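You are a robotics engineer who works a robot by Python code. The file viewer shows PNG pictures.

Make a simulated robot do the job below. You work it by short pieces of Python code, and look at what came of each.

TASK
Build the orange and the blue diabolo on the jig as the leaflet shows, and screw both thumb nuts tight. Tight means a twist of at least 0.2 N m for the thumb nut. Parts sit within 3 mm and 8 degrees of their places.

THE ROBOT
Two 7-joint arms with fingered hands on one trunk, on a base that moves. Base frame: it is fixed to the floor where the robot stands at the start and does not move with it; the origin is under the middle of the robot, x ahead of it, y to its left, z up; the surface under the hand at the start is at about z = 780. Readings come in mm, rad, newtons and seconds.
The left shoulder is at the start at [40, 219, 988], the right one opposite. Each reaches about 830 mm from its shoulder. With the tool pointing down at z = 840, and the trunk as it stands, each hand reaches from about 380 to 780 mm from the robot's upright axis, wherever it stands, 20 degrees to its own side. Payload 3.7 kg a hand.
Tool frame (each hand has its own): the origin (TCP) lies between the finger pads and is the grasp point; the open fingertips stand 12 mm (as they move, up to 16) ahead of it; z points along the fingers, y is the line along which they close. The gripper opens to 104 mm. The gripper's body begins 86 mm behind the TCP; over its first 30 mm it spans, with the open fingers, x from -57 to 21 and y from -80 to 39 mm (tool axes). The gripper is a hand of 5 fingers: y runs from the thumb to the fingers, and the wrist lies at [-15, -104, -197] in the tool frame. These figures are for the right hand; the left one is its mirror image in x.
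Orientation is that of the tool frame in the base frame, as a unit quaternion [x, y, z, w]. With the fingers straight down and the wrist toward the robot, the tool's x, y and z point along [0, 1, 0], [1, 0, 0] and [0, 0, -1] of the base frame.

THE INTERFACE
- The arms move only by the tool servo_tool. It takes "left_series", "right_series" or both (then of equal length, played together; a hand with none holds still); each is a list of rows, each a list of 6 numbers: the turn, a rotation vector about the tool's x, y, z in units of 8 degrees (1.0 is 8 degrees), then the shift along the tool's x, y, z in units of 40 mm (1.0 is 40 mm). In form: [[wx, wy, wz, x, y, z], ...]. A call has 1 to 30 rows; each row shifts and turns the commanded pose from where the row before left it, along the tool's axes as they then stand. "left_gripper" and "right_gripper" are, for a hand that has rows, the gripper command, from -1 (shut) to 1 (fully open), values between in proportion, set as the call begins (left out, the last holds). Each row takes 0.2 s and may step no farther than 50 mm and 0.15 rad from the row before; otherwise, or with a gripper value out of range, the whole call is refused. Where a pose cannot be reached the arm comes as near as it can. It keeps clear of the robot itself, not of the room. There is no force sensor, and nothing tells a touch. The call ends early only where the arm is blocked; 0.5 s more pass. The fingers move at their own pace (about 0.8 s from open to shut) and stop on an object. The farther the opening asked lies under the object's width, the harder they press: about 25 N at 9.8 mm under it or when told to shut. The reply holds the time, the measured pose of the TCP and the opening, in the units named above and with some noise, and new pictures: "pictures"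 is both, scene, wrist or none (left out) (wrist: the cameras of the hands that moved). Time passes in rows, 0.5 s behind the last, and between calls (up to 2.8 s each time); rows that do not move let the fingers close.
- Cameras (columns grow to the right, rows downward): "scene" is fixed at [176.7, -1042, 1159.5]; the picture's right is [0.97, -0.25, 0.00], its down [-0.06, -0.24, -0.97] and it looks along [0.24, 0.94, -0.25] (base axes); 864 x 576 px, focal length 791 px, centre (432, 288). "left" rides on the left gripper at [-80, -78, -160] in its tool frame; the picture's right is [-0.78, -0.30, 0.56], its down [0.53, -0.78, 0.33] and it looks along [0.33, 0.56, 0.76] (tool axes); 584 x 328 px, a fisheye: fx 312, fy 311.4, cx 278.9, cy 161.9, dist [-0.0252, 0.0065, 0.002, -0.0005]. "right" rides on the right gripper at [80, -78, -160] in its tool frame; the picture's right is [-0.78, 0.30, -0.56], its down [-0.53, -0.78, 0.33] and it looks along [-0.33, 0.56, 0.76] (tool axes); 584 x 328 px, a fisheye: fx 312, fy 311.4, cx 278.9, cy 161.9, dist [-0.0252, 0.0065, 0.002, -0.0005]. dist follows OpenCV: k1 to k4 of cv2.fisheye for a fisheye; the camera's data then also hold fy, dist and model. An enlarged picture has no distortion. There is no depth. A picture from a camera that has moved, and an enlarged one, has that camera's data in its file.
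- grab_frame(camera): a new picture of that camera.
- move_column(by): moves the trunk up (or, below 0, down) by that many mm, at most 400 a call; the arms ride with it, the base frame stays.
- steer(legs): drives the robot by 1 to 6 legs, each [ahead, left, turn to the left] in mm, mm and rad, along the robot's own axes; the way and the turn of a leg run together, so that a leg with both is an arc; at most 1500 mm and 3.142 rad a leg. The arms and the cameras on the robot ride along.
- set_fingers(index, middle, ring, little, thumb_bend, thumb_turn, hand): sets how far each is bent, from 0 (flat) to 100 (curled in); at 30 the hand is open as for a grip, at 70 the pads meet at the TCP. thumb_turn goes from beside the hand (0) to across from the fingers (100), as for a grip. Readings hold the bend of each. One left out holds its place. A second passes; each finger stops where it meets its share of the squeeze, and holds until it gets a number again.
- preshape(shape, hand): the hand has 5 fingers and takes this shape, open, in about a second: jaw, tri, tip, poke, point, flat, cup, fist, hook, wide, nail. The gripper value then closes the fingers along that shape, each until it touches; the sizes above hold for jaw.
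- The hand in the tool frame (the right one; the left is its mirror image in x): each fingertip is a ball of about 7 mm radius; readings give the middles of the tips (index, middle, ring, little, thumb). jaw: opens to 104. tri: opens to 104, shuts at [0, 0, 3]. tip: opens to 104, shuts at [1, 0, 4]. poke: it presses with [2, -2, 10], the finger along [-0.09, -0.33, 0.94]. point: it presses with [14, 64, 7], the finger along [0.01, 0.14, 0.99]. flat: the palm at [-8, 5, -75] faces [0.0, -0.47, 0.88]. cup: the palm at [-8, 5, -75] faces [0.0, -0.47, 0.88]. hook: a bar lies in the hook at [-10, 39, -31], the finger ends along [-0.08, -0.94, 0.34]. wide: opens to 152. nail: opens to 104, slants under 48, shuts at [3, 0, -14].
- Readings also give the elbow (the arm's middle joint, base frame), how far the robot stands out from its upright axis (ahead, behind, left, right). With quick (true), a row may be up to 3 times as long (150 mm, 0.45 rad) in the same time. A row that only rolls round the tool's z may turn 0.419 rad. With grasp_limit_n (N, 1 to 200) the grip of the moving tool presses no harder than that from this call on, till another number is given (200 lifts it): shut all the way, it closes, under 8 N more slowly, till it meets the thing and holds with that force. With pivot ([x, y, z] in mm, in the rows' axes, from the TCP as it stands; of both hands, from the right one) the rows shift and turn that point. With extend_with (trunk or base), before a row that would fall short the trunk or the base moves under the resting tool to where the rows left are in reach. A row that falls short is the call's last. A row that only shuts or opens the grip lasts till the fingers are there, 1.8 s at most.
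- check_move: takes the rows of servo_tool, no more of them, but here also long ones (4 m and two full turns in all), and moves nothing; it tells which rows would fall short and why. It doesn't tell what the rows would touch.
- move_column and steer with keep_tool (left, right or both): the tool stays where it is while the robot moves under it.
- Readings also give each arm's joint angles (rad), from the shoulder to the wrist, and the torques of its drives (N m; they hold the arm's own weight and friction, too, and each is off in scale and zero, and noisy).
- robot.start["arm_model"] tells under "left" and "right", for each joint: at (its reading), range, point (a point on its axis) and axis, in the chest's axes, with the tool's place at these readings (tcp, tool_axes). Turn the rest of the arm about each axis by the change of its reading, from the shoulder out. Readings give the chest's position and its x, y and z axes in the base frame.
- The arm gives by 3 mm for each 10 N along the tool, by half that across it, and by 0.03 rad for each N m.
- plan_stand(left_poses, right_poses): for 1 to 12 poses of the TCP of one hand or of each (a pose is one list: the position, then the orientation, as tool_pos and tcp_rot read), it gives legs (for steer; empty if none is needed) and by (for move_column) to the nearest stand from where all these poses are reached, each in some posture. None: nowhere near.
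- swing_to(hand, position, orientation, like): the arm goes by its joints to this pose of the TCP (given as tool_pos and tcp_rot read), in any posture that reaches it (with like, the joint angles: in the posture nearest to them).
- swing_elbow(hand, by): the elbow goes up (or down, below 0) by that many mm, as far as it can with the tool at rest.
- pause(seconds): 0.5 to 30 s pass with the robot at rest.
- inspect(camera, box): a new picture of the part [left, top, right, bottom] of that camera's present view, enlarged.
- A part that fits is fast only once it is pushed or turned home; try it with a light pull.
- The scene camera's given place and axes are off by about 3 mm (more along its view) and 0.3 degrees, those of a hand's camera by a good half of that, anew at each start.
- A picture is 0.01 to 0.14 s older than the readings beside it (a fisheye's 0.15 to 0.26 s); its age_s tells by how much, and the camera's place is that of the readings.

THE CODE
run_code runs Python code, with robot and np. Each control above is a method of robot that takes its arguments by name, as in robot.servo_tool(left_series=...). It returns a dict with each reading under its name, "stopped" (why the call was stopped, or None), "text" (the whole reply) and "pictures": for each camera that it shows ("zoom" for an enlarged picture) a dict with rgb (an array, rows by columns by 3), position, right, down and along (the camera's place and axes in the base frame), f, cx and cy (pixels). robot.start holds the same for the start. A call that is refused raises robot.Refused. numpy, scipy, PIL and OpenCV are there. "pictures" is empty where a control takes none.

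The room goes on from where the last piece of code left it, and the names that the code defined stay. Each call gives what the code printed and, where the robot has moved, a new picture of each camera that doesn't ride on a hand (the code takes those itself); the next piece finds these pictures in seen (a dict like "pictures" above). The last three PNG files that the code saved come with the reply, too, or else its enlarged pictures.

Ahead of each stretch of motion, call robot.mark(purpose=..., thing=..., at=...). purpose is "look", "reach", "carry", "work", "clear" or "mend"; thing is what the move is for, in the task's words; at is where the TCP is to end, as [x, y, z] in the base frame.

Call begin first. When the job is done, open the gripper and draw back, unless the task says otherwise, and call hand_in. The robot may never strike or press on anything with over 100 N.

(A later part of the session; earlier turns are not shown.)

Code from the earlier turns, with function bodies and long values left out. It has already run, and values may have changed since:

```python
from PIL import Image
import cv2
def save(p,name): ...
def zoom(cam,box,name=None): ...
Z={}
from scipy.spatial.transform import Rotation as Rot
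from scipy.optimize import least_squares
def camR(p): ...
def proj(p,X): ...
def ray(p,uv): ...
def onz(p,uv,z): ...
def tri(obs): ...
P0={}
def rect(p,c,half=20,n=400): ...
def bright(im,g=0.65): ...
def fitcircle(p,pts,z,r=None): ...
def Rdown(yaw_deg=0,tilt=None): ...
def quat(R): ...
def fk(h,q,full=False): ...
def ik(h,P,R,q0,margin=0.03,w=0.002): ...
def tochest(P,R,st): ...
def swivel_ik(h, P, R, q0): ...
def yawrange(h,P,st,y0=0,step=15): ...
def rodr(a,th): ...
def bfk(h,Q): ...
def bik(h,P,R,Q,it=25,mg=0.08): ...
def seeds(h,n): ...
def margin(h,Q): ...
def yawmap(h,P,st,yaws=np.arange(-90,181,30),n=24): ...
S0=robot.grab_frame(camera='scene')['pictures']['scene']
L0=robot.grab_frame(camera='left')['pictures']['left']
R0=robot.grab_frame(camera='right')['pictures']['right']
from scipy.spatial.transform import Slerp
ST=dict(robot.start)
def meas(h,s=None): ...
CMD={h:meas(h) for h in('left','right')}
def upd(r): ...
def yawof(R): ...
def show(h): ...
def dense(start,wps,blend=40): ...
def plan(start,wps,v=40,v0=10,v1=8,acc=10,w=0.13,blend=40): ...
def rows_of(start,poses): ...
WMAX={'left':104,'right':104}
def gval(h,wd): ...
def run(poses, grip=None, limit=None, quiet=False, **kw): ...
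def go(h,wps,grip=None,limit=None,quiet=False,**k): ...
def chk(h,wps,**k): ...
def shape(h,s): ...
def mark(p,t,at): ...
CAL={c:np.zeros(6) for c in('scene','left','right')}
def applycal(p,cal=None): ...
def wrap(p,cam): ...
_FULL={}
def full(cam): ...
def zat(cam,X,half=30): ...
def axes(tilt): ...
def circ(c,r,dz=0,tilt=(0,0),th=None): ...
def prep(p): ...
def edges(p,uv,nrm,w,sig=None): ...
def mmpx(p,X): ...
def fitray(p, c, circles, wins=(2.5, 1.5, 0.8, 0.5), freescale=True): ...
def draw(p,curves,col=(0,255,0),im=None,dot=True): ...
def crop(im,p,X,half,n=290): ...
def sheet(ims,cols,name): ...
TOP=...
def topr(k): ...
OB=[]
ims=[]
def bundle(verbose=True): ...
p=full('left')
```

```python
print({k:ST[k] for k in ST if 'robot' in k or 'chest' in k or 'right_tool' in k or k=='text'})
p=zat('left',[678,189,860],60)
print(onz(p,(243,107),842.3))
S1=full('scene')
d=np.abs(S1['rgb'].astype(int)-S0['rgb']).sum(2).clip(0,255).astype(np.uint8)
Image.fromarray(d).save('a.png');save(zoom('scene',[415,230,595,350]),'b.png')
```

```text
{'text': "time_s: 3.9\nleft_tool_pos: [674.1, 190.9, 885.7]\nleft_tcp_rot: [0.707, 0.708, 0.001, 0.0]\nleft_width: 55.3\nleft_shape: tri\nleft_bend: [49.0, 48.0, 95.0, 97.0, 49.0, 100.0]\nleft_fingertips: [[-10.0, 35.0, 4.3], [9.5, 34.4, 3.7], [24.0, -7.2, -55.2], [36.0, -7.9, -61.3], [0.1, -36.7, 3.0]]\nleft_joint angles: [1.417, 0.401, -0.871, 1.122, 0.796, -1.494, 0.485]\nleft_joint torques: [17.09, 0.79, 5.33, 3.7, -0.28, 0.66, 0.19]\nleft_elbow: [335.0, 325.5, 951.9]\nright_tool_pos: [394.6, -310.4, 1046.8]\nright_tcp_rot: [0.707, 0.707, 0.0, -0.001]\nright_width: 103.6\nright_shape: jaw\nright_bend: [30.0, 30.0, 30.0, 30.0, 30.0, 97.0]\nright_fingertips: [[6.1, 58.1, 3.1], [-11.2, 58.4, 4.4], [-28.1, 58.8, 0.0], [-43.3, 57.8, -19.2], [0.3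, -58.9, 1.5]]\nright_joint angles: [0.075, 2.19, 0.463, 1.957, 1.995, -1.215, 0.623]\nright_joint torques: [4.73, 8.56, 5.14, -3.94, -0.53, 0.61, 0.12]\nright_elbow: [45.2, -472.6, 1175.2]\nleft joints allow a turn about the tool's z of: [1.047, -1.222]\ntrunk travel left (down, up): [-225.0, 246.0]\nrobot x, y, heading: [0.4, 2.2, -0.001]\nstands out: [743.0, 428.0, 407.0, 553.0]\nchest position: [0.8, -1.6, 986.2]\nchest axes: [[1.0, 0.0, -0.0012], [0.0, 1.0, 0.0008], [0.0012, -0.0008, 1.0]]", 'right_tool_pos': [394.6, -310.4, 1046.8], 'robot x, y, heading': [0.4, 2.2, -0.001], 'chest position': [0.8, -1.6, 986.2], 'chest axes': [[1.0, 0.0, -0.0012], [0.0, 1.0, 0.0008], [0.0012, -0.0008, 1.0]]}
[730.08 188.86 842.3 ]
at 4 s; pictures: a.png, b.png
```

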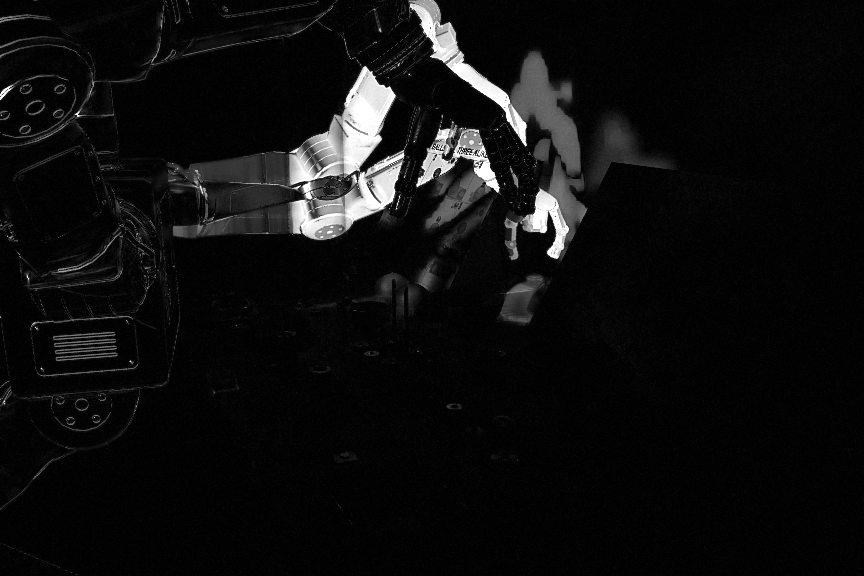

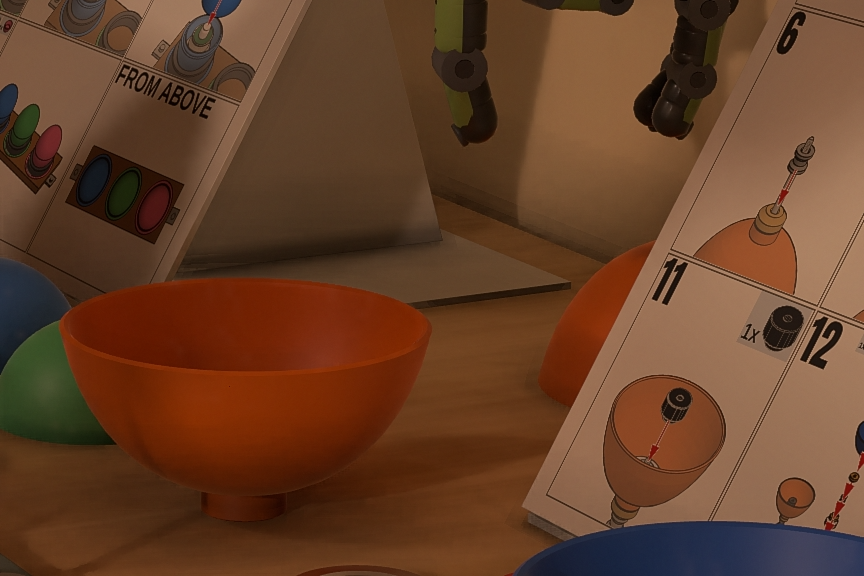

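```python
def locate(cam,X,circles,half=None,wins=(3,2,1.2,0.7,0.5),z=None):
    X=np.asarray(X,float);p=zat(cam,X,half or max(circles[0][0]+10,22))
    c,dr,res=fitray(p,X,circles,wins,freescale=False)
    return onz(p,proj(p,c),X[2] if z is None else z),p,c,res
def thumbn(p,c,circles,half,txt='',n=290,extra=[]):
    im=crop(draw(p,[circ(c,r,dz,th=np.linspace(0,6.283,36)) for r,dz in circles]+extra),p,c,half,n);cv2.putText(im,txt,(2,14),0,0.45,(255,255,255));return im
X,p,c,res=locate('left',[730,188.9,842.3],[(13.5,0)]);print(X,res)
a=thumbn(p,c,[(13.5,0)],22)
mark('reach','orange cup (mouth down)',[X[0],X[1],843])
go('left',[([X[0]-15,X[1],882],Rdown(0)),([X[0],X[1],866],Rdown(0))],grip=44,v=25)
print(ST['left_fingertips'])
X,p,c,res=locate('left',X,[(13.5,0)]);print(X,res)
sheet([a,thumbn(p,c,[(13.5,0)],22)],2,'a.png');save(full('left'),'b.png')
```

```text
[729.59 188.76 842.3 ] 0.10929756591122931
left t 5.2 pos [727.3 189.8 867.5] err [-2.29  1.04  1.5 ] rot err deg [0.16 0.   0.08] yaw 0.1 w 43.5 q [1.496, 0.237, -0.878, 0.696, 0.778, -1.304, 0.314] elb [351.0, 276.8, 973.4] chest z 986.2
[[-10.1, 29.2, 4.7], [9.0, 29.3, 3.3], [24.0, -7.2, -55.2], [36.0, -7.9, -61.3], [1.0, -30.2, 3.0]]
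[730.58 186.81 842.3 ] 0.051078692289792726
at 5 s; pictures: scene, a.png, b.png
```

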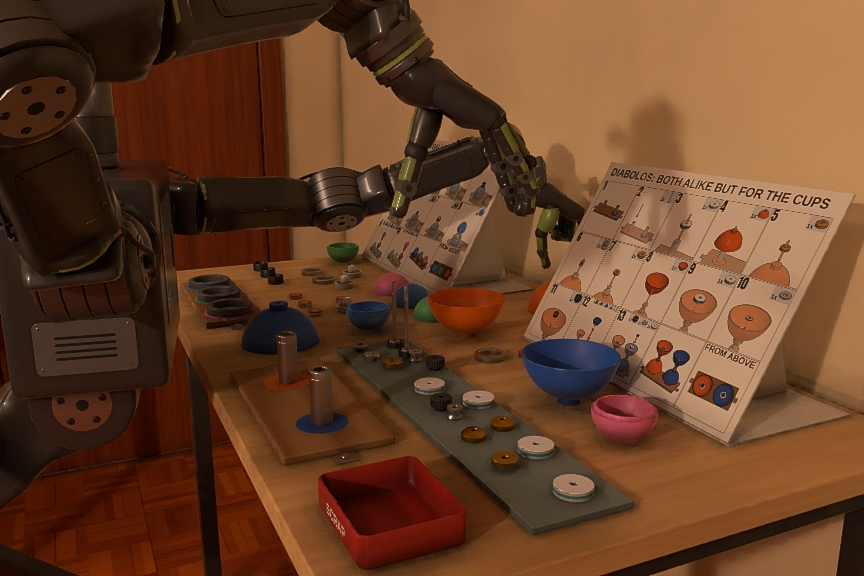

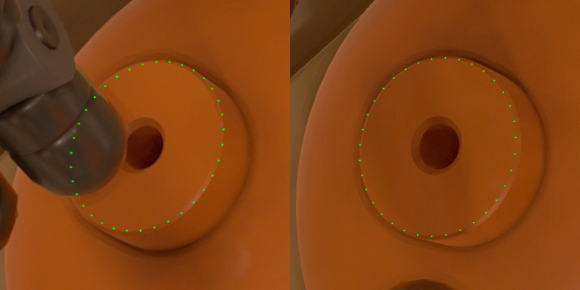

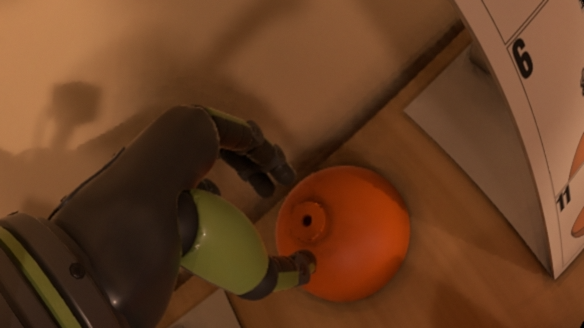

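```python
MOUNT={}
for h,p in (('left',L0),('right',R0)):
    P,R=meas(h,robot.start); MOUNT[h]=(R.T@(p['position']-P),R.T@camR(p).T);print(h,MOUNT[h])
def toolfrom(p):
    h=p['cam'];R=camR(p['raw']).T@MOUNT[h][1].T;return p['raw']['position']-R@MOUNT[h][0],R
for i in range(4):
    r=robot.grab_frame(camera='left');p=wrap(r['pictures']['left'],'left');print(toolfrom(p)[0],p['age_s'],r['text'][:200])
X2,p,c,res=locate('left',X,[(14,0)]);print(X2,res)
print(CMD['left'][0])
```

```text
left (array([ -80.  ,  -79.25, -159.98]), array([[-0.78,  0.53,  0.34],
       [-0.29, -0.78,  0.56],
       [ 0.56,  0.33,  0.76]]))
right (array([  79.13,  -77.53, -160.98]), array([[-0.78, -0.54, -0.33],
       [ 0.3 , -0.78,  0.56],
       [-0.56,  0.33,  0.76]]))
[729.37 188.68 865.92] 0.219 taken
[729.37 188.68 865.92] 0.219 taken
[729.37 188.68 865.92] 0.219 taken
[729.37 188.68 865.92] 0.219 taken
[730.31 186.42 842.3 ] 0.0722489183447157
[729.59 188.76 866.  ]
at 5 s; pictures: 112_zoom.png
```

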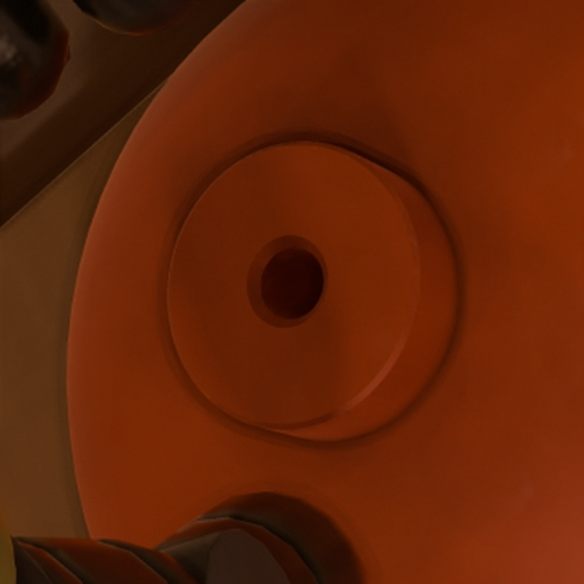

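```python
import os,glob
print(sorted(glob.glob('*'))[-12:])
im=Image.open(sorted(glob.glob('*_zoom.png'))[-1]);print(im.info)
def load(fn,cam):
    import json
    im=Image.open(fn);return im
pl=applycal(wrap(Z['l2'],'left'))
pn=full('left')
pts=[np.array([609.5,51,783.]),np.array([796,86,783.])]
ims=[]
for X in pts:
    q=zat('left',X,30)
    ims+=[bright(rect(pl,X,20,300)),bright(rect(q,X,20,300))]
sheet(ims,2,'a.png')
```

```text
['a.png', 'b.png', 'c.png', 'now.json', 'pics', 'printed.txt']
Traceback (most recent call last):
  File "code22", line 4, in <module>
    im=Image.open(sorted(glob.glob('*_zoom.png'))[-1]);print(im.info)
                  ~~~~~~~~~~~~~~~~~~~~~~~~~~~~~~~^^^^
IndexError: list index out of range
at 5 s; pictures: none, as the robot has not moved
```

```python
pl=applycal(wrap(Z['l2'],'left'))
pn=full('left')
pts=[np.array([609.5,51,783.]),np.array([792,86,783.])]
ims=[]
for X in pts:
    q=zat('left',X,30)
    ims+=[bright(rect(pl,X,20,300)),bright(rect(q,X,20,300))]
sheet(ims,2,'a.png')
```

```text
at 5 s; pictures: a.png
```

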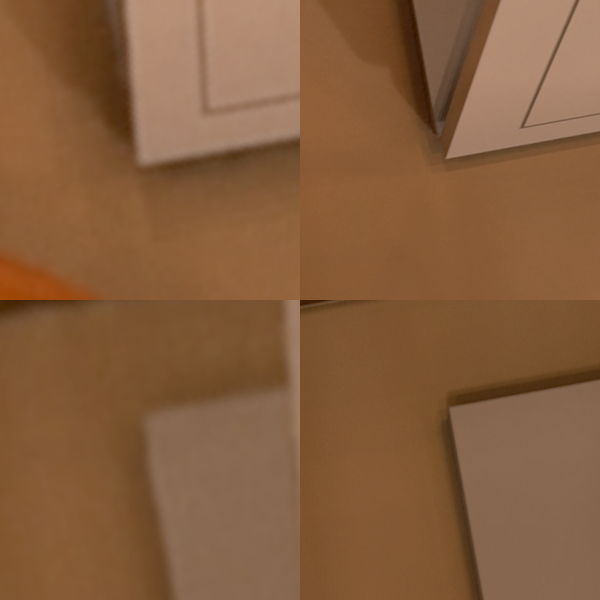

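```python
def hold(h,n=2,grip=None,limit=None,quiet=False):
    return run({h:[CMD[h]]*n},None if grip is None else {h:grip},limit,quiet)
def gos(h,wps,n=2,grip=None,limit=None,quiet=False,**k):
    ps=plan(CMD[h],wps,**k);return run({h:ps+[ps[-1]]*n},None if grip is None else {h:grip},limit,quiet)
G=np.array([730.5,186.5,843.0])
gos('left',[(G,Rdown(0))],n=1,v=12,v0=8,v1=4)
hold('left',1,grip=0,limit=15)
print(ST['left_fingertips'],ST['left_bend'])
save(zat('left',G,35),'a.png')
```

```text
left t 6.1 pos [729.2 189.  845.6] err [-1.3  2.5  2.6] rot err deg [ 0.24 -0.08  0.08] yaw 0.1 w 43.5 q [1.454, 0.243, -0.88, 0.714, 0.763, -1.274, 0.328] elb [350.4, 281.0, 960.2] chest z 986.2
left t 7.6 pos [729.  189.  845.4] err [-1.5  2.5  2.4] rot err deg [0.16 0.   0.08] yaw 0.1 w 20.9 q [1.454, 0.243, -0.88, 0.714, 0.764, -1.276, 0.328] elb [353.3, 281.8, 962.8] chest z 986.2
[[-9.1, 16.4, 3.5], [9.6, 16.0, 3.7], [24.7, -6.4, -57.6], [36.0, -8.4, -64.0], [-0.3, -19.2, 2.7]] [63.0, 64.0, 97.0, 98.0, 61.0, 100.0]
at 8 s; pictures: scene, a.png
```

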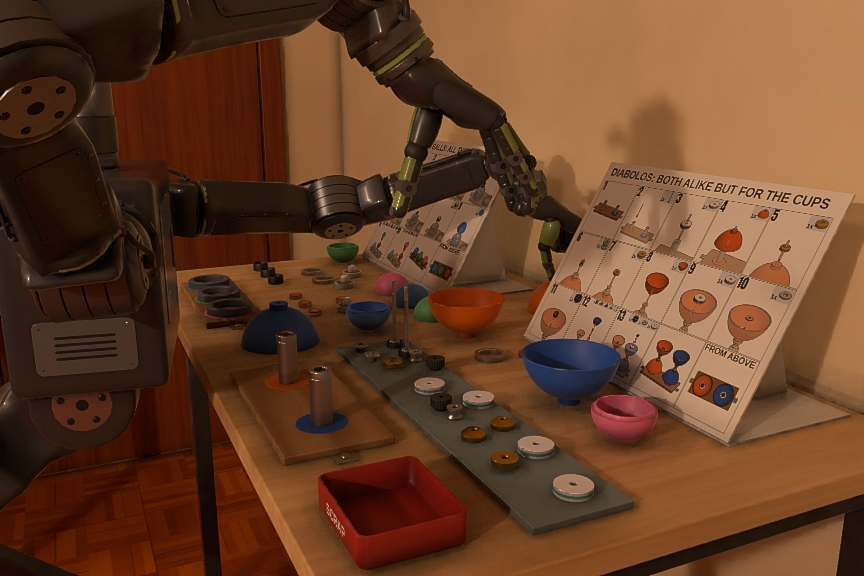

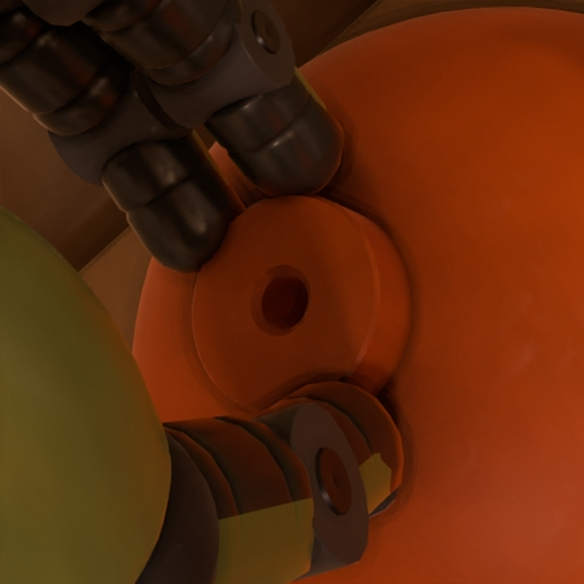

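```python
print('last piece',toolfrom(_FULL['left'][1])[0])
p=full('left');print('now',toolfrom(p)[0],'cmd',CMD['left'][0],'reading',meas('left')[0])
p=full('right');print('right now',toolfrom(p)[0],'cmd',CMD['right'][0],'reading',meas('right')[0])
print(open('now.json').read()[:1500])
print(robot.check_move(left_series=[[0]*6])['text'])
print(ST['left_fingertips'],ST['left_joint torques'])
```

```text
last piece [731.05 189.12 844.59]
now [731.05 189.12 844.59] cmd [730.5 186.5 843. ] reading [729.  189.  845.4]
right now [ 394.33 -309.56 1046.25] cmd [ 394.3 -310.7 1047. ] reading [ 394.7 -310.5 1046.7]
{"scene": "pics/120_scene"}
every row is in reach
left fingertips at the last pose, as now bent (base frame): [[745.0, 179.0, 841.0], [745.0, 197.0, 842.0], [722.0, 213.0, 903.0], [721.0, 224.0, 909.0], [710.0, 188.0, 842.0]]
[[-9.1, 16.4, 3.5], [9.6, 16.0, 3.7], [24.7, -6.4, -57.6], [36.0, -8.4, -64.0], [-0.3, -19.2, 2.7]] [17.78, 0.27, 3.85, 5.06, -0.17, 0.73, 0.23]
at 8 s; pictures: scene
```

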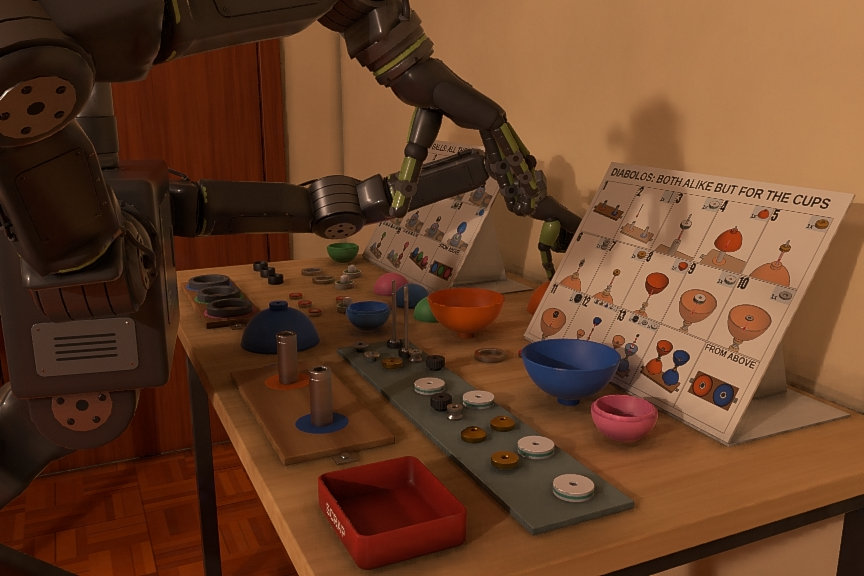

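```python
import re,ast
NOM={'left':np.array([-80,-78,-160.]),'right':np.array([80,-78,-160.])}
NOMR={'left':np.array([[-0.78,-0.30,0.56],[0.53,-0.78,0.33],[0.33,0.56,0.76]]),'right':np.array([[-0.78,0.30,-0.56],[-0.53,-0.78,0.33],[-0.33,0.56,0.76]])}
def simcmd(h):
    t=robot.check_move(**{h+'_series':[[0]*6]})['text']
    T=np.array(ast.literal_eval(re.search(h+r' fingertips[^\[]*(\[\[.*?\]\])',t).group(1)))
    return (T-np.array(ST[h+'_fingertips'])@CMD[h][1].T).mean(0)
print(simcmd('left'),simcmd('right'),CMD['right'][0])
X,p,c,res=locate('left',[729,188,842.3],[(13.8,0),(4.4,0)]);print(X,res)
P,R=meas('left');print('cam in tool',R.T@(p['raw']['position']-P),(camR(p['raw'])@R).round(3).tolist())
for z in(840,841,842,843,844,845): print(z,R.T@(onz(p,proj(p,c),z)-P))
tips=P+np.array(ST['left_fingertips'])@R.T
def ball(p,C,r=7):
    d=C-p['position'];d/=np.linalg.norm(d);e1=np.cross(d,[0,0,1.]);e1/=np.linalg.norm(e1);e2=np.cross(d,e1);th=np.linspace(0,6.283,30)
    return C+r*(np.cos(th)[:,None]*e1+np.sin(th)[:,None]*e2)
p=zat('left',X,35)
Image.fromarray(draw(p,[circ(c,13.8),circ(c,4.4)]+[ball(p,tips[i]) for i in(0,1,4)])).save('a.png')
```

```text
[728.92 188.02 845.06] [ 392.96 -309.96 1048.03] [ 394.3 -310.7 1047. ]
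[728.7  189.02 842.3 ] 0.0859749531841953
cam in tool [ -79.54  -77.21 -159.33] [[-0.777, -0.295, 0.556], [0.534, -0.777, 0.333], [0.334, 0.556, 0.761]]
840 [1.13 0.79 5.4 ]
841 [0.65 0.31 4.4 ]
842 [ 0.16 -0.16  3.4 ]
843 [-0.33 -0.63  2.4 ]
844 [-0.82 -1.1   1.4 ]
845 [-1.31 -1.58  0.4 ]
at 8 s; pictures: scene, a.png
```

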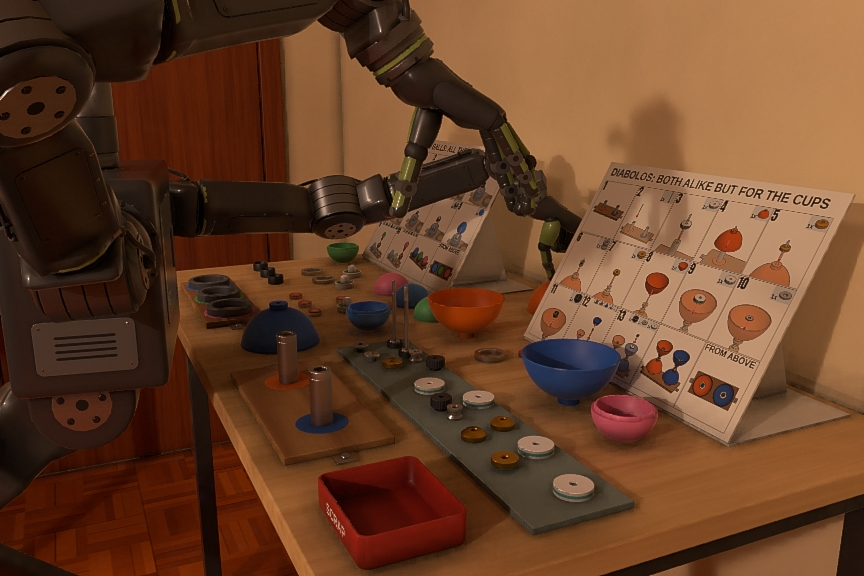

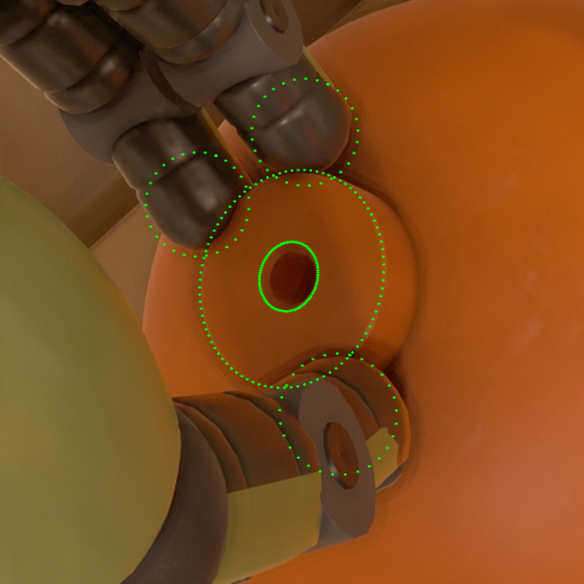

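```python
for h in('left','right'): CMD[h]=(simcmd(h),CMD[h][1])
mark('mend','orange cup (mouth down)',[728.9,188.5,842.2])
hold('left',1,grip=33,quiet=True)
gos('left',[([728.9,188.3,842.0],Rdown(0))],n=0,v=4)
hold('left',1,grip=0,limit=15)
print(ST['left_fingertips'])
X,p,c,res=locate('left',[729,188,842.3],[(13.8,0),(4.4,0)]);P,R=meas('left');print(R.T@(X-P))
mark('carry','orange cup (mouth down)',[660,190,950])
go('left',[([727,188.3,865],Rdown(0)),([700,190,925],Rdown(0)),([640,200,965],Rdown(0))],v=35,v0=6)
print(ST['left_fingertips'])
P,R=meas('left');save(zat('left',P+[0,0,-20],70),'a.png');save(zat('scene',P+[0,0,-20],70),'b.png')
```

```text
left t 9.2 pos [729.3 189.1 841.5] err [ 0.4  0.8 -0.5] rot err deg [ 0.24 -0.08  0.08] yaw 0.1 w 33.8 q [1.447, 0.244, -0.88, 0.716, 0.763, -1.269, 0.33] elb [351.6, 282.5, 961.6] chest z 986.2
left t 10.1 pos [729.2 188.9 843.8] err [0.3 0.6 1.8] rot err deg [ 0.   -0.32  0.16] yaw 0.2 w 21.2 q [1.449, 0.244, -0.88, 0.716, 0.761, -1.267, 0.33] elb [348.9, 278.2, 957.5] chest z 986.2
[[-8.6, 12.8, 5.3], [9.2, 14.3, 4.6], [24.1, -7.0, -55.6], [36.3, -7.8, -61.9], [-0.2, -25.1, 2.3]]
[-0.72 -4.01  1.48]
left t 12.2 pos [640.  198.6 965.3] err [ 0.  -1.4  0.3] rot err deg [ 0.   -0.16  0.16] yaw 0.2 w 14.0 q [1.522, 0.433, -0.808, 1.215, 0.84, -1.681, 0.492] elb [333.7, 338.8, 985.9] chest z 987.1
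[[-9.2, 10.8, 3.7], [10.1, 9.5, 3.3], [24.6, -6.6, -63.5], [36.7, -6.5, -69.3], [0.5, -23.2, 3.5]]
at 12 s; pictures: scene, a.png, b.png
```

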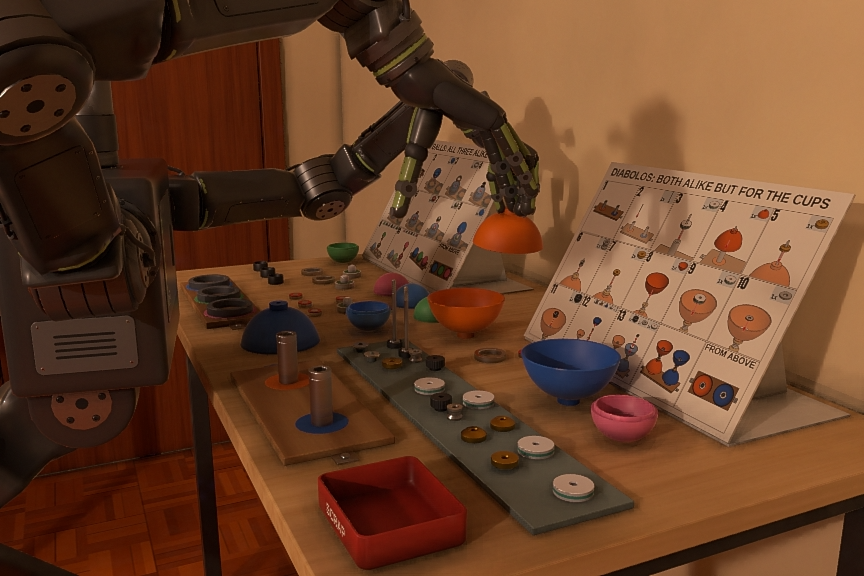

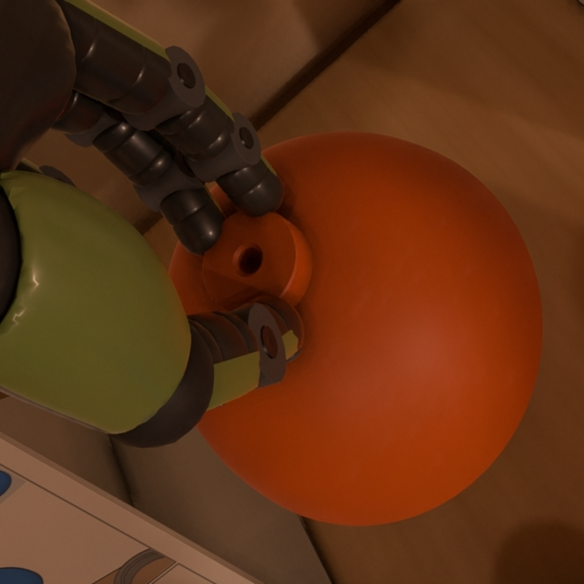

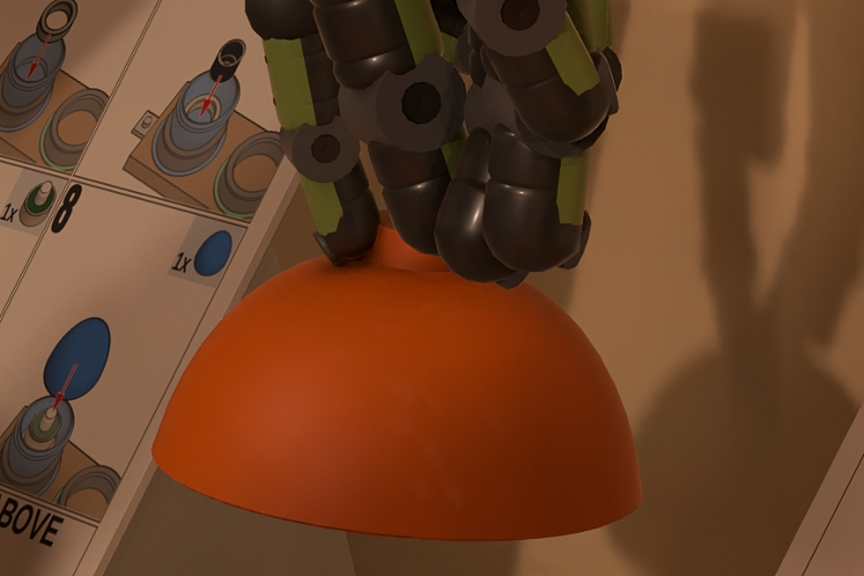

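```python
def silh(p,c,tilt,prof,n=60):
    # outline points of a body of revolution; prof: array of (r,z); returns 3D points on the outline
    A=axes(tilt);C=A.T@(p['position']-c);prof=np.asarray(prof,float)
    dr=np.gradient(prof[:,0]);dz=np.gradient(prof[:,1]);rho=np.hypot(C[0],C[1]);ph=np.arctan2(C[1],C[0])
    with np.errstate(all='ignore'): cs=(prof[:,0]*dz+dr*(C[2]-prof[:,1]))/(dz*rho)
    return cs,ph
def model_pts(p,c,tilt,model,eps=0):
    out=[];A=axes(tilt);C=A.T@(p['position']-c);ph=np.arctan2(C[1],C[0]);rho=np.hypot(C[0],C[1])
    for m in model:
        if m.get('cam') and (m['cam']=='scene')!=(p['cam']=='scene'): continue
        if m['t']=='c':
            a0,a1={'all':(-np.pi,np.pi),'near':(-1.45,1.45),'far':(1.69,4.59)}[m.get('arc','all')] if not isinstance(m.get('arc'),tuple) else m['arc']
            th=ph+np.linspace(a0,a1,m.get('n',60))+eps*0.01
            L=np.c_[m['r']*np.cos(th),m['r']*np.sin(th),np.full(len(th),m['z'])]
        elif m['t']=='s':   # cylinder sides
            z=np.linspace(m['z0'],m['z1'],m.get('n',12))+eps*0.05;a=np.arccos(m['r']/rho)
            L=np.vstack([np.c_[np.full(len(z),m['r']*np.cos(ph+s*a)),np.full(len(z),m['r']*np.sin(ph+s*a)),z] for s in(1,-1)])
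        out.append(c+L@A.T)
    return np.vstack(out)
def fit3(pics,c,model,tilt=(0,0),wins=(2.5,1.5,0.9,0.6,0.5),tw=0.0,prior=None,mask=None,verbose=False):
    x=np.r_[np.asarray(c,float),tilt];x0=x.copy();pw=np.r_[0.02,0.02,0.02,tw+0.3,tw+0.3] if prior is None else np.asarray(prior,float)
    for w in wins:
        D=[]
        for p in pics:
            uv=proj(p,model_pts(p,x[:3],x[3:],model));tn=proj(p,model_pts(p,x[:3],x[3:],model,1))-uv;tn/=np.linalg.norm(tn,axis=1)[:,None]+1e-12;nr=np.c_[tn[:,1],-tn[:,0]]
            s=1/np.linalg.norm((proj(p,x[:3]+0.1*np.cross(p['down'],(x[:3]-p['position'])/np.linalg.norm(x[:3]-p['position'])))-proj(p,x[:3])))*0.1;s=1/s
            o,st=edges(p,uv,nr,max(2,w*s));wt=np.sqrt(np.clip((st-0.7)/4,0,1))
            if mask is not None: wt=wt*mask(p,uv)
            D.append((p,uv+o[:,None]*nr,nr,wt,s))
        def f(x): return np.concatenate([wt*((proj(p,model_pts(p,x[:3],x[3:],model))-E)*nr).sum(1)/s for p,E,nr,wt,s in D]+[(x-x0)*pw])
        r=least_squares(f,x,loss='cauchy',f_scale=max(0.15,w/4),x_scale=[1,1,1,.02,.02]);x=r.x
    q=[]
    for p,E,nr,wt,s in D:
        e=np.abs(((proj(p,model_pts(p,x[:3],x[3:],model))-E)*nr).sum(1)/s);q.append(round(float(((e<0.25)&(wt>0.3)).mean()),2))
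    return x[:3],x[3:],q
def overlay(pics,c,tilt,model,half,n=430,at=None,extra=[]):
    return [crop(draw(p,[model_pts(p,c,tilt,model)[::2]]+extra),p,c if at is None else at,half,n) for p in pics]
P,R=meas('left')
pa=zat('left',P+[0,0,-20],70);pb=zat('scene',P+[0,0,-30],70);pc=zat('left',P,30)
M_dome=[dict(t='c',r=60,z=-60,arc='near',n=80),dict(t='c',r=13.8,z=0,cam='hand'),dict(t='c',r=4.4,z=0,cam='hand',n=30)]
best=None
c,t,q=fit3([pa,pb,pc],P+[-5,0,-3],M_dome,tilt=(0,0.07),wins=(6,4,2.5,1.5,0.9,0.6,0.5))
print(c,np.degrees(t),q,R.T@(c-P))
tips=P+np.array(ST['left_fingertips'])@R.T
print('tips in cup frame',(tips[[0,1,4]]-c)@axes(t))
sheet(overlay([pa,pb],c,t,M_dome,80,at=c-[0,0,25])+overlay([pc],c,t,M_dome,30),3,'a.png')
```

```text
[638.2  200.19 958.21] [3.38 4.66] [0.61, 0.19, 0.19] [ 1.6  -1.82  7.08]
tips in cup frame [[ 12.29 -10.51   5.06]
 [ 10.96   8.77   4.21]
 [-21.61  -1.     1.83]]
at 12 s; pictures: a.png
```

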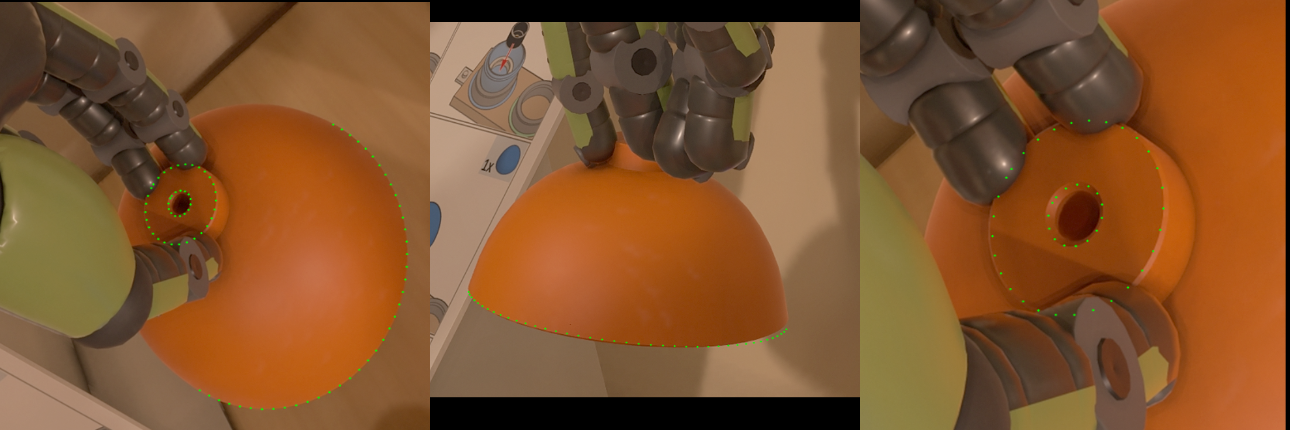

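```python
def side(p,c,hw,z0,z1,s=8):
    # resample the picture on the upright plane through c that faces the camera
    d=np.asarray(c,float)-p['position'];d[2]=0;d/=np.linalg.norm(d);e=np.cross(d,[0,0,1.])
    u=np.arange(-hw*s,hw*s)/s;z=z1-np.arange((z1-z0)*s)/s
    X=np.r_[c[:2],0]+u[None,:,None]*e+z[:,None,None]*np.array([0,0,1.]);uv=proj(p,X).astype(np.float32)
    im=bright(cv2.remap(p['rgb'],uv[...,0]-.5,uv[...,1]-.5,cv2.INTER_CUBIC)).copy()
    for zz in range(int(np.ceil(z0/5)*5),int(z1),5):
        y=int((z1-zz)*s);cv2.line(im,(0,y),(12,y),(255,255,255));cv2.putText(im,str(zz),(14,y+4),0,0.35,(255,255,255))
    for uu in range(-int(hw//5)*5,int(hw),5):
        x=int((uu+hw)*s);cv2.line(im,(x,0),(x,12 if uu else 30),(255,255,255))
    return im
q=zat('scene',P0['cupBd']-[0,0,30],55)
Image.fromarray(side(q,P0['cupBd'],66,760,850,7)).save('a.png')
q=zat('scene',c,30)
Image.fromarray(side(q,[636,199],40,935,990,11)).save('b.png')
Image.fromarray(bright(pc['rgb'])).save('c.png')
```

```text
Traceback (most recent call last):
  File "code29", line 16, in <module>
    Image.fromarray(side(q,[636,199],40,935,990,11)).save('b.png')
                    ~~~~^^^^^^^^^^^^^^^^^^^^^^^^^^^
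  File "code29", line 4, in side
    d=np.asarray(c,float)-p['position'];d[2]=0;d/=np.linalg.norm(d);e=np.cross(d,[0,0,1.])
      ~~~~~~~~~~~~~~~~~~~^~~~~~~~~~~~~~
ValueError: operands could not be broadcast together with shapes (2,) (3,)
at 12 s; pictures: a.png
```

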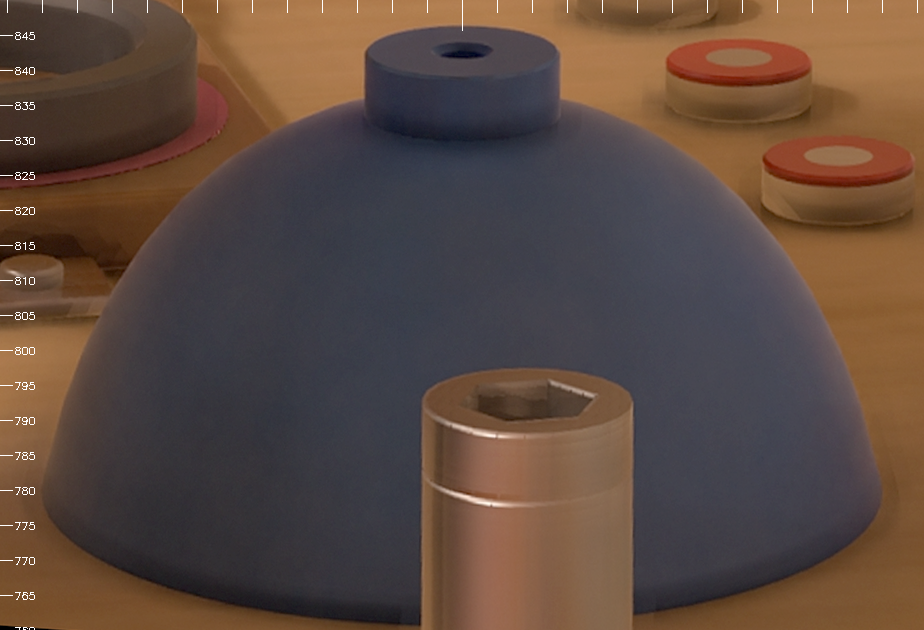

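```python
M_dome=[dict(t='c',r=60,z=-62,arc='near',n=80),dict(t='c',r=14,z=0,cam='hand'),dict(t='c',r=4.5,z=0,cam='hand',n=30)]
c,t,q=fit3([pa,pb,pc],P+[-4,1,-5],M_dome,tilt=(0.02,0.07),wins=(4,2.5,2.5,1.5,1.5,0.9,0.6,0.5))
print(c,np.degrees(t),q,R.T@(c-P))
print('tips in cup frame',(tips[[0,1,4]]-c)@axes(t))
sheet(overlay([pa,pb],c,t,M_dome,80,at=c-[0,0,25])+overlay([pc],c,t,M_dome,30),3,'a.png')
q=zat('scene',c,30)
Image.fromarray(side(q,c,40,935,990,11)).save('b.png')
Image.fromarray(bright(pc['rgb'])).save('c.png')
```

```text
[637.34 199.08 960.8 ] [4.36 3.59] [0.67, 0.31, 0.26] [ 0.49 -2.67  4.49]
tips in cup frame [[ 13.4   -9.53   2.41]
 [ 12.07   9.74   1.25]
 [-20.55  -0.03  -0.35]]
at 12 s; pictures: a.png, b.png, c.png
```

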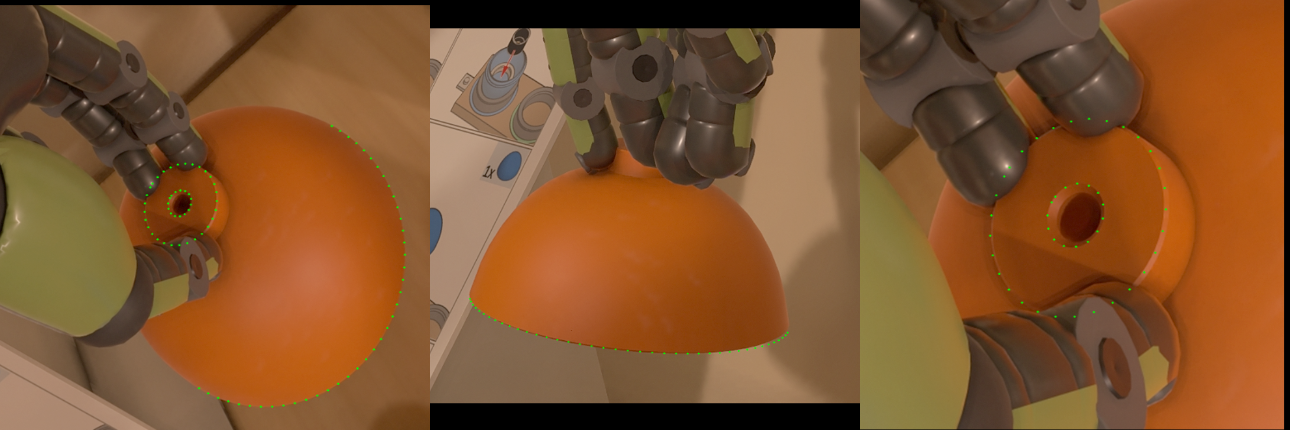

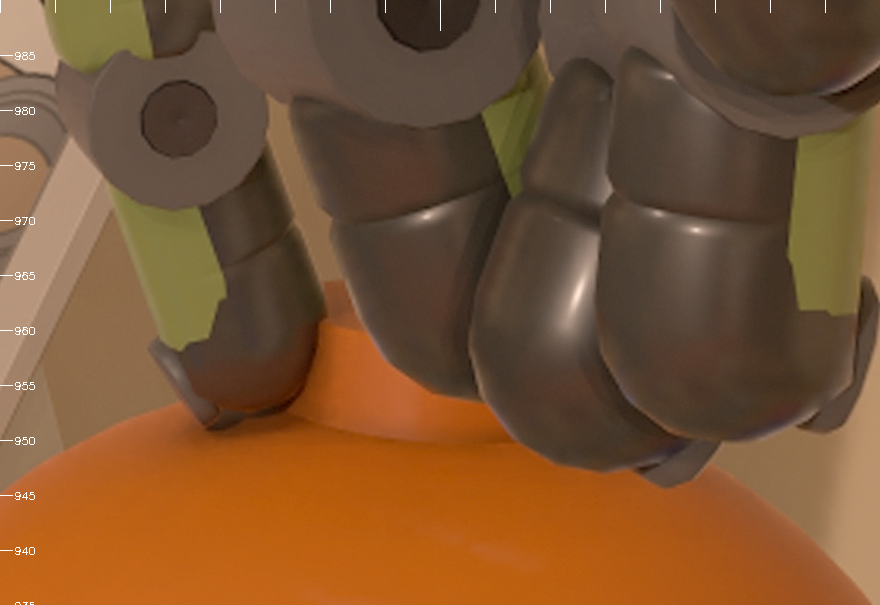

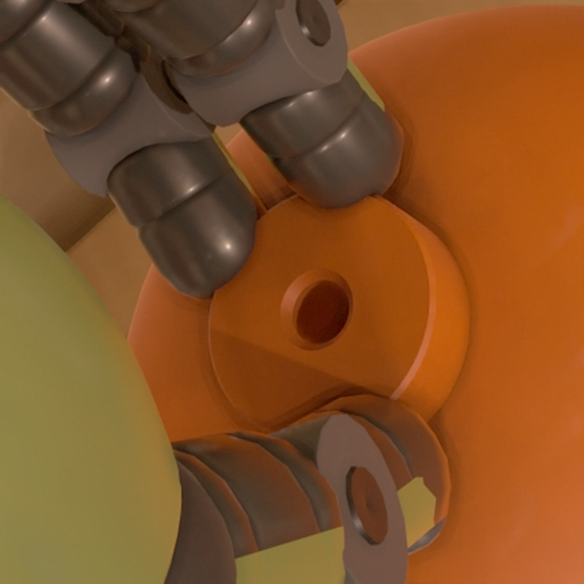

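```python
mark('mend','orange cup (mouth down)',[640,200,844])
gos('left',[([640,200,847],Rdown(0))],n=1,v=35,v1=3,acc=7)
hold('left',2,grip=38)
print(ST['left_fingertips'])
P,R=meas('left')
pa=zat('left',P,30);pb=zat('scene',P,30)
X,p,c,res=locate('left',[637,201,842.7],[(14,0),(4.5,0)],wins=(5,3,2,1.2,0.7,0.5));print(X,res,R.T@(X-P))
Image.fromarray(side(pb,X,40,820,870,11)).save('b.png')
Image.fromarray(draw(p,[circ(c,14),circ(c,4.5)])).save('a.png')
```

```text
left t 14.3 pos [638.9 202.3 846. ] err [-1.1  2.3 -1. ] rot err deg [ 0.   -0.16  0.  ] yaw 0.0 w 13.9 q [1.255, 0.51, -0.824, 1.377, 0.763, -1.524, 0.565] elb [314.2, 360.5, 911.4] chest z 987.1
left t 15.8 pos [638.9 202.  845.9] err [-1.1  2.  -1.1] rot err deg [0. 0. 0.] yaw 0.0 w 39.6 q [1.255, 0.51, -0.824, 1.377, 0.764, -1.525, 0.565] elb [314.2, 360.5, 911.4] chest z 987.1
[[-9.6, 26.3, 4.2], [9.2, 25.5, 3.8], [24.9, -6.7, -57.7], [36.4, -8.6, -62.4], [-0.3, -26.8, 3.4]]
[634.6 202.6 842.7] 0.0774276548176289 [ 0.6 -4.3  3.2]
at 16 s; pictures: scene, b.png, a.png
```

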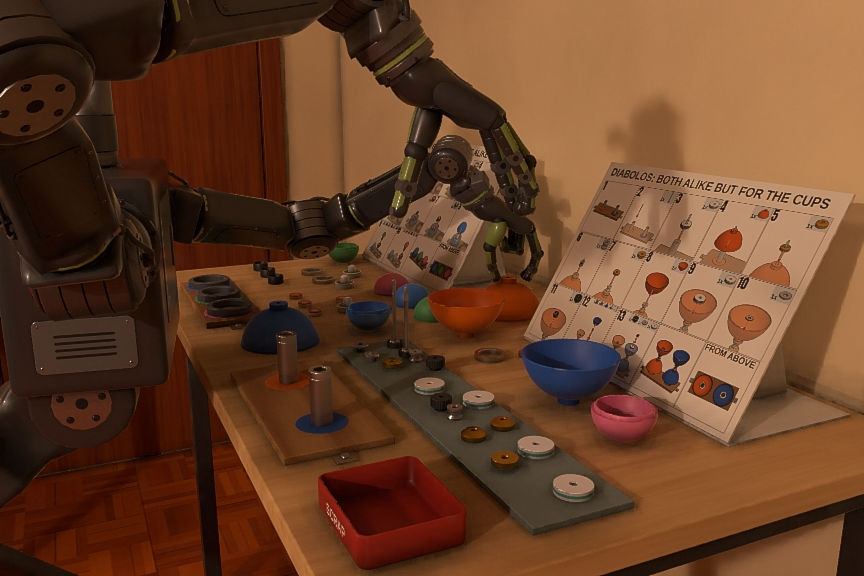

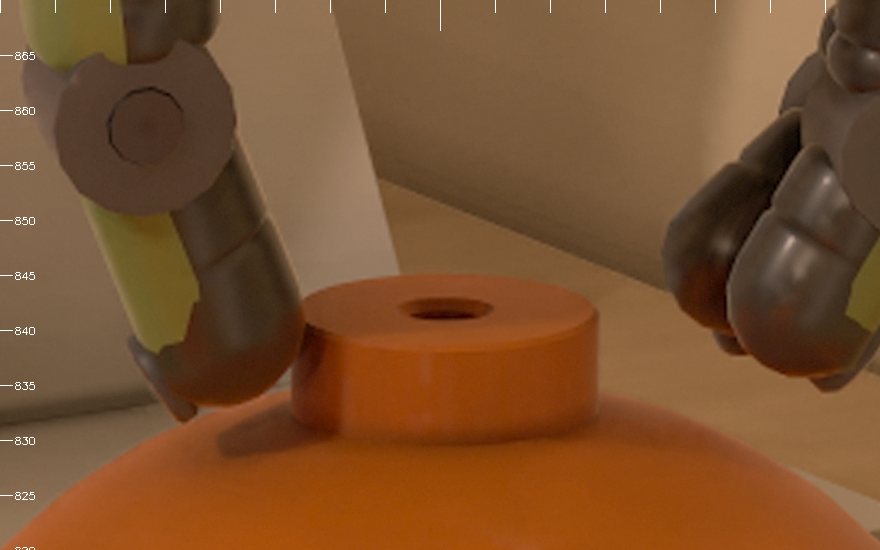

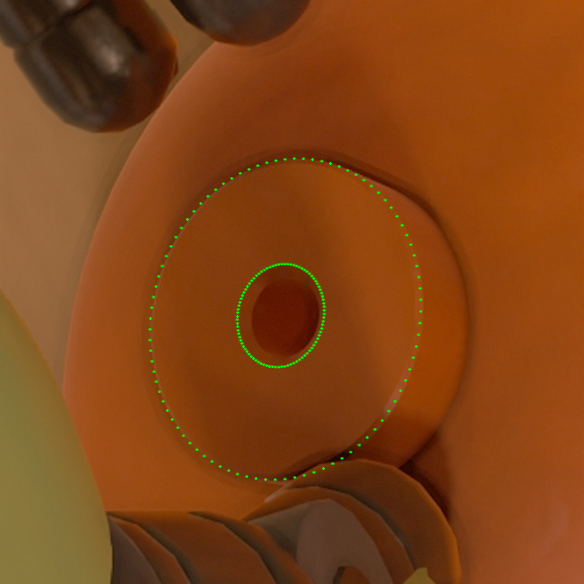

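```python
def nudge(h,target,n=1,R=None,**k):
    P,_=meas(h);k.setdefault('v',5)
    return gos(h,[(CMD[h][0]+np.asarray(target)-P,CMD[h][1] if R is None else R)],n=n,**k)
nudge('left',[635.0,202.6,843.3])
P,R=meas('left')
pb=zat('scene',P,30)
Image.fromarray(side(pb,X,40,820,870,11)).save('b.png')
```

```text
left t 16.5 pos [635.7 201.1 843. ] err [-0.4  0.5 -1.4] rot err deg [ 0.   -0.16 -0.  ] yaw 0.0 w 39.6 q [1.243, 0.52, -0.822, 1.403, 0.763, -1.531, 0.576] elb [313.6, 364.1, 910.3] chest z 987.1
at 17 s; pictures: scene, b.png
```

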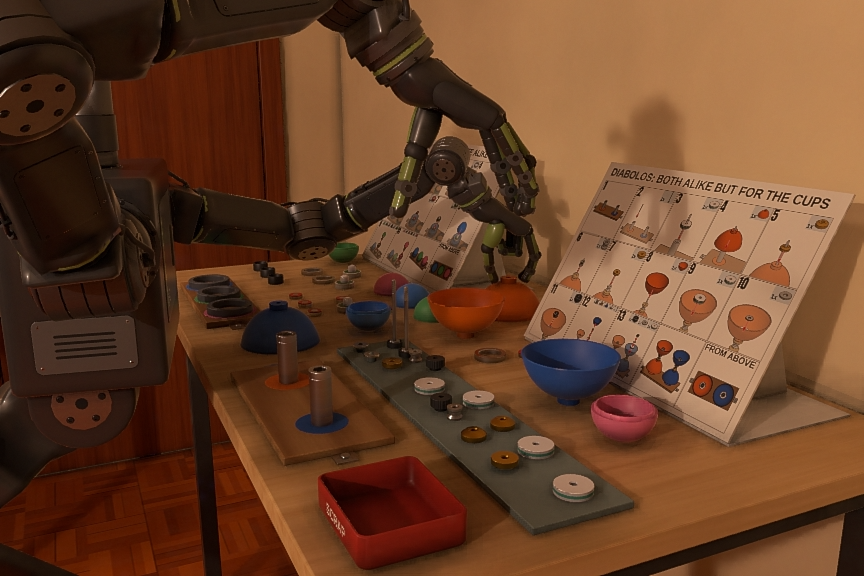

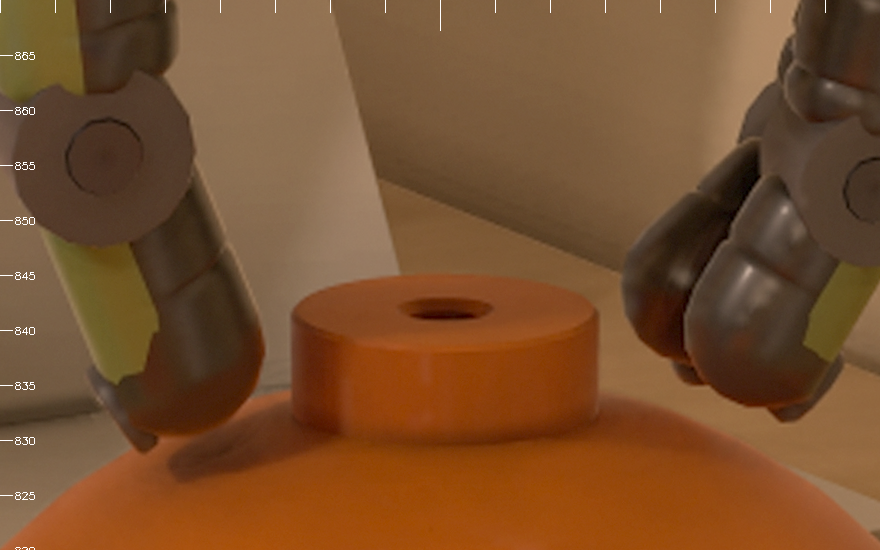

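```python
hold('left',3,grip=0,limit=12)
print(ST['left_fingertips'],ST['left_bend'])
pb=zat('scene',P,30)
Image.fromarray(side(pb,X,40,820,870,11)).save('b.png')
Image.fromarray(bright(zat('left',P,30)['rgb'])).save('a.png')
```

```text
left t 18.2 pos [634.4 201.7 843.7] err [-1.7  1.1 -0.7] rot err deg [ 0.08 -0.08 -0.  ] yaw -0.0 w 21.6 q [1.244, 0.52, -0.822, 1.403, 0.763, -1.531, 0.576] elb [313.6, 364.1, 910.3] chest z 987.1
[[-8.9, 13.8, 3.4], [7.4, 13.1, 3.3], [25.1, -6.7, -58.6], [36.1, -8.1, -64.2], [0.1, -22.0, 3.0]] [65.0, 65.0, 97.0, 98.0, 58.0, 100.0]
at 18 s; pictures: scene, b.png, a.png
```

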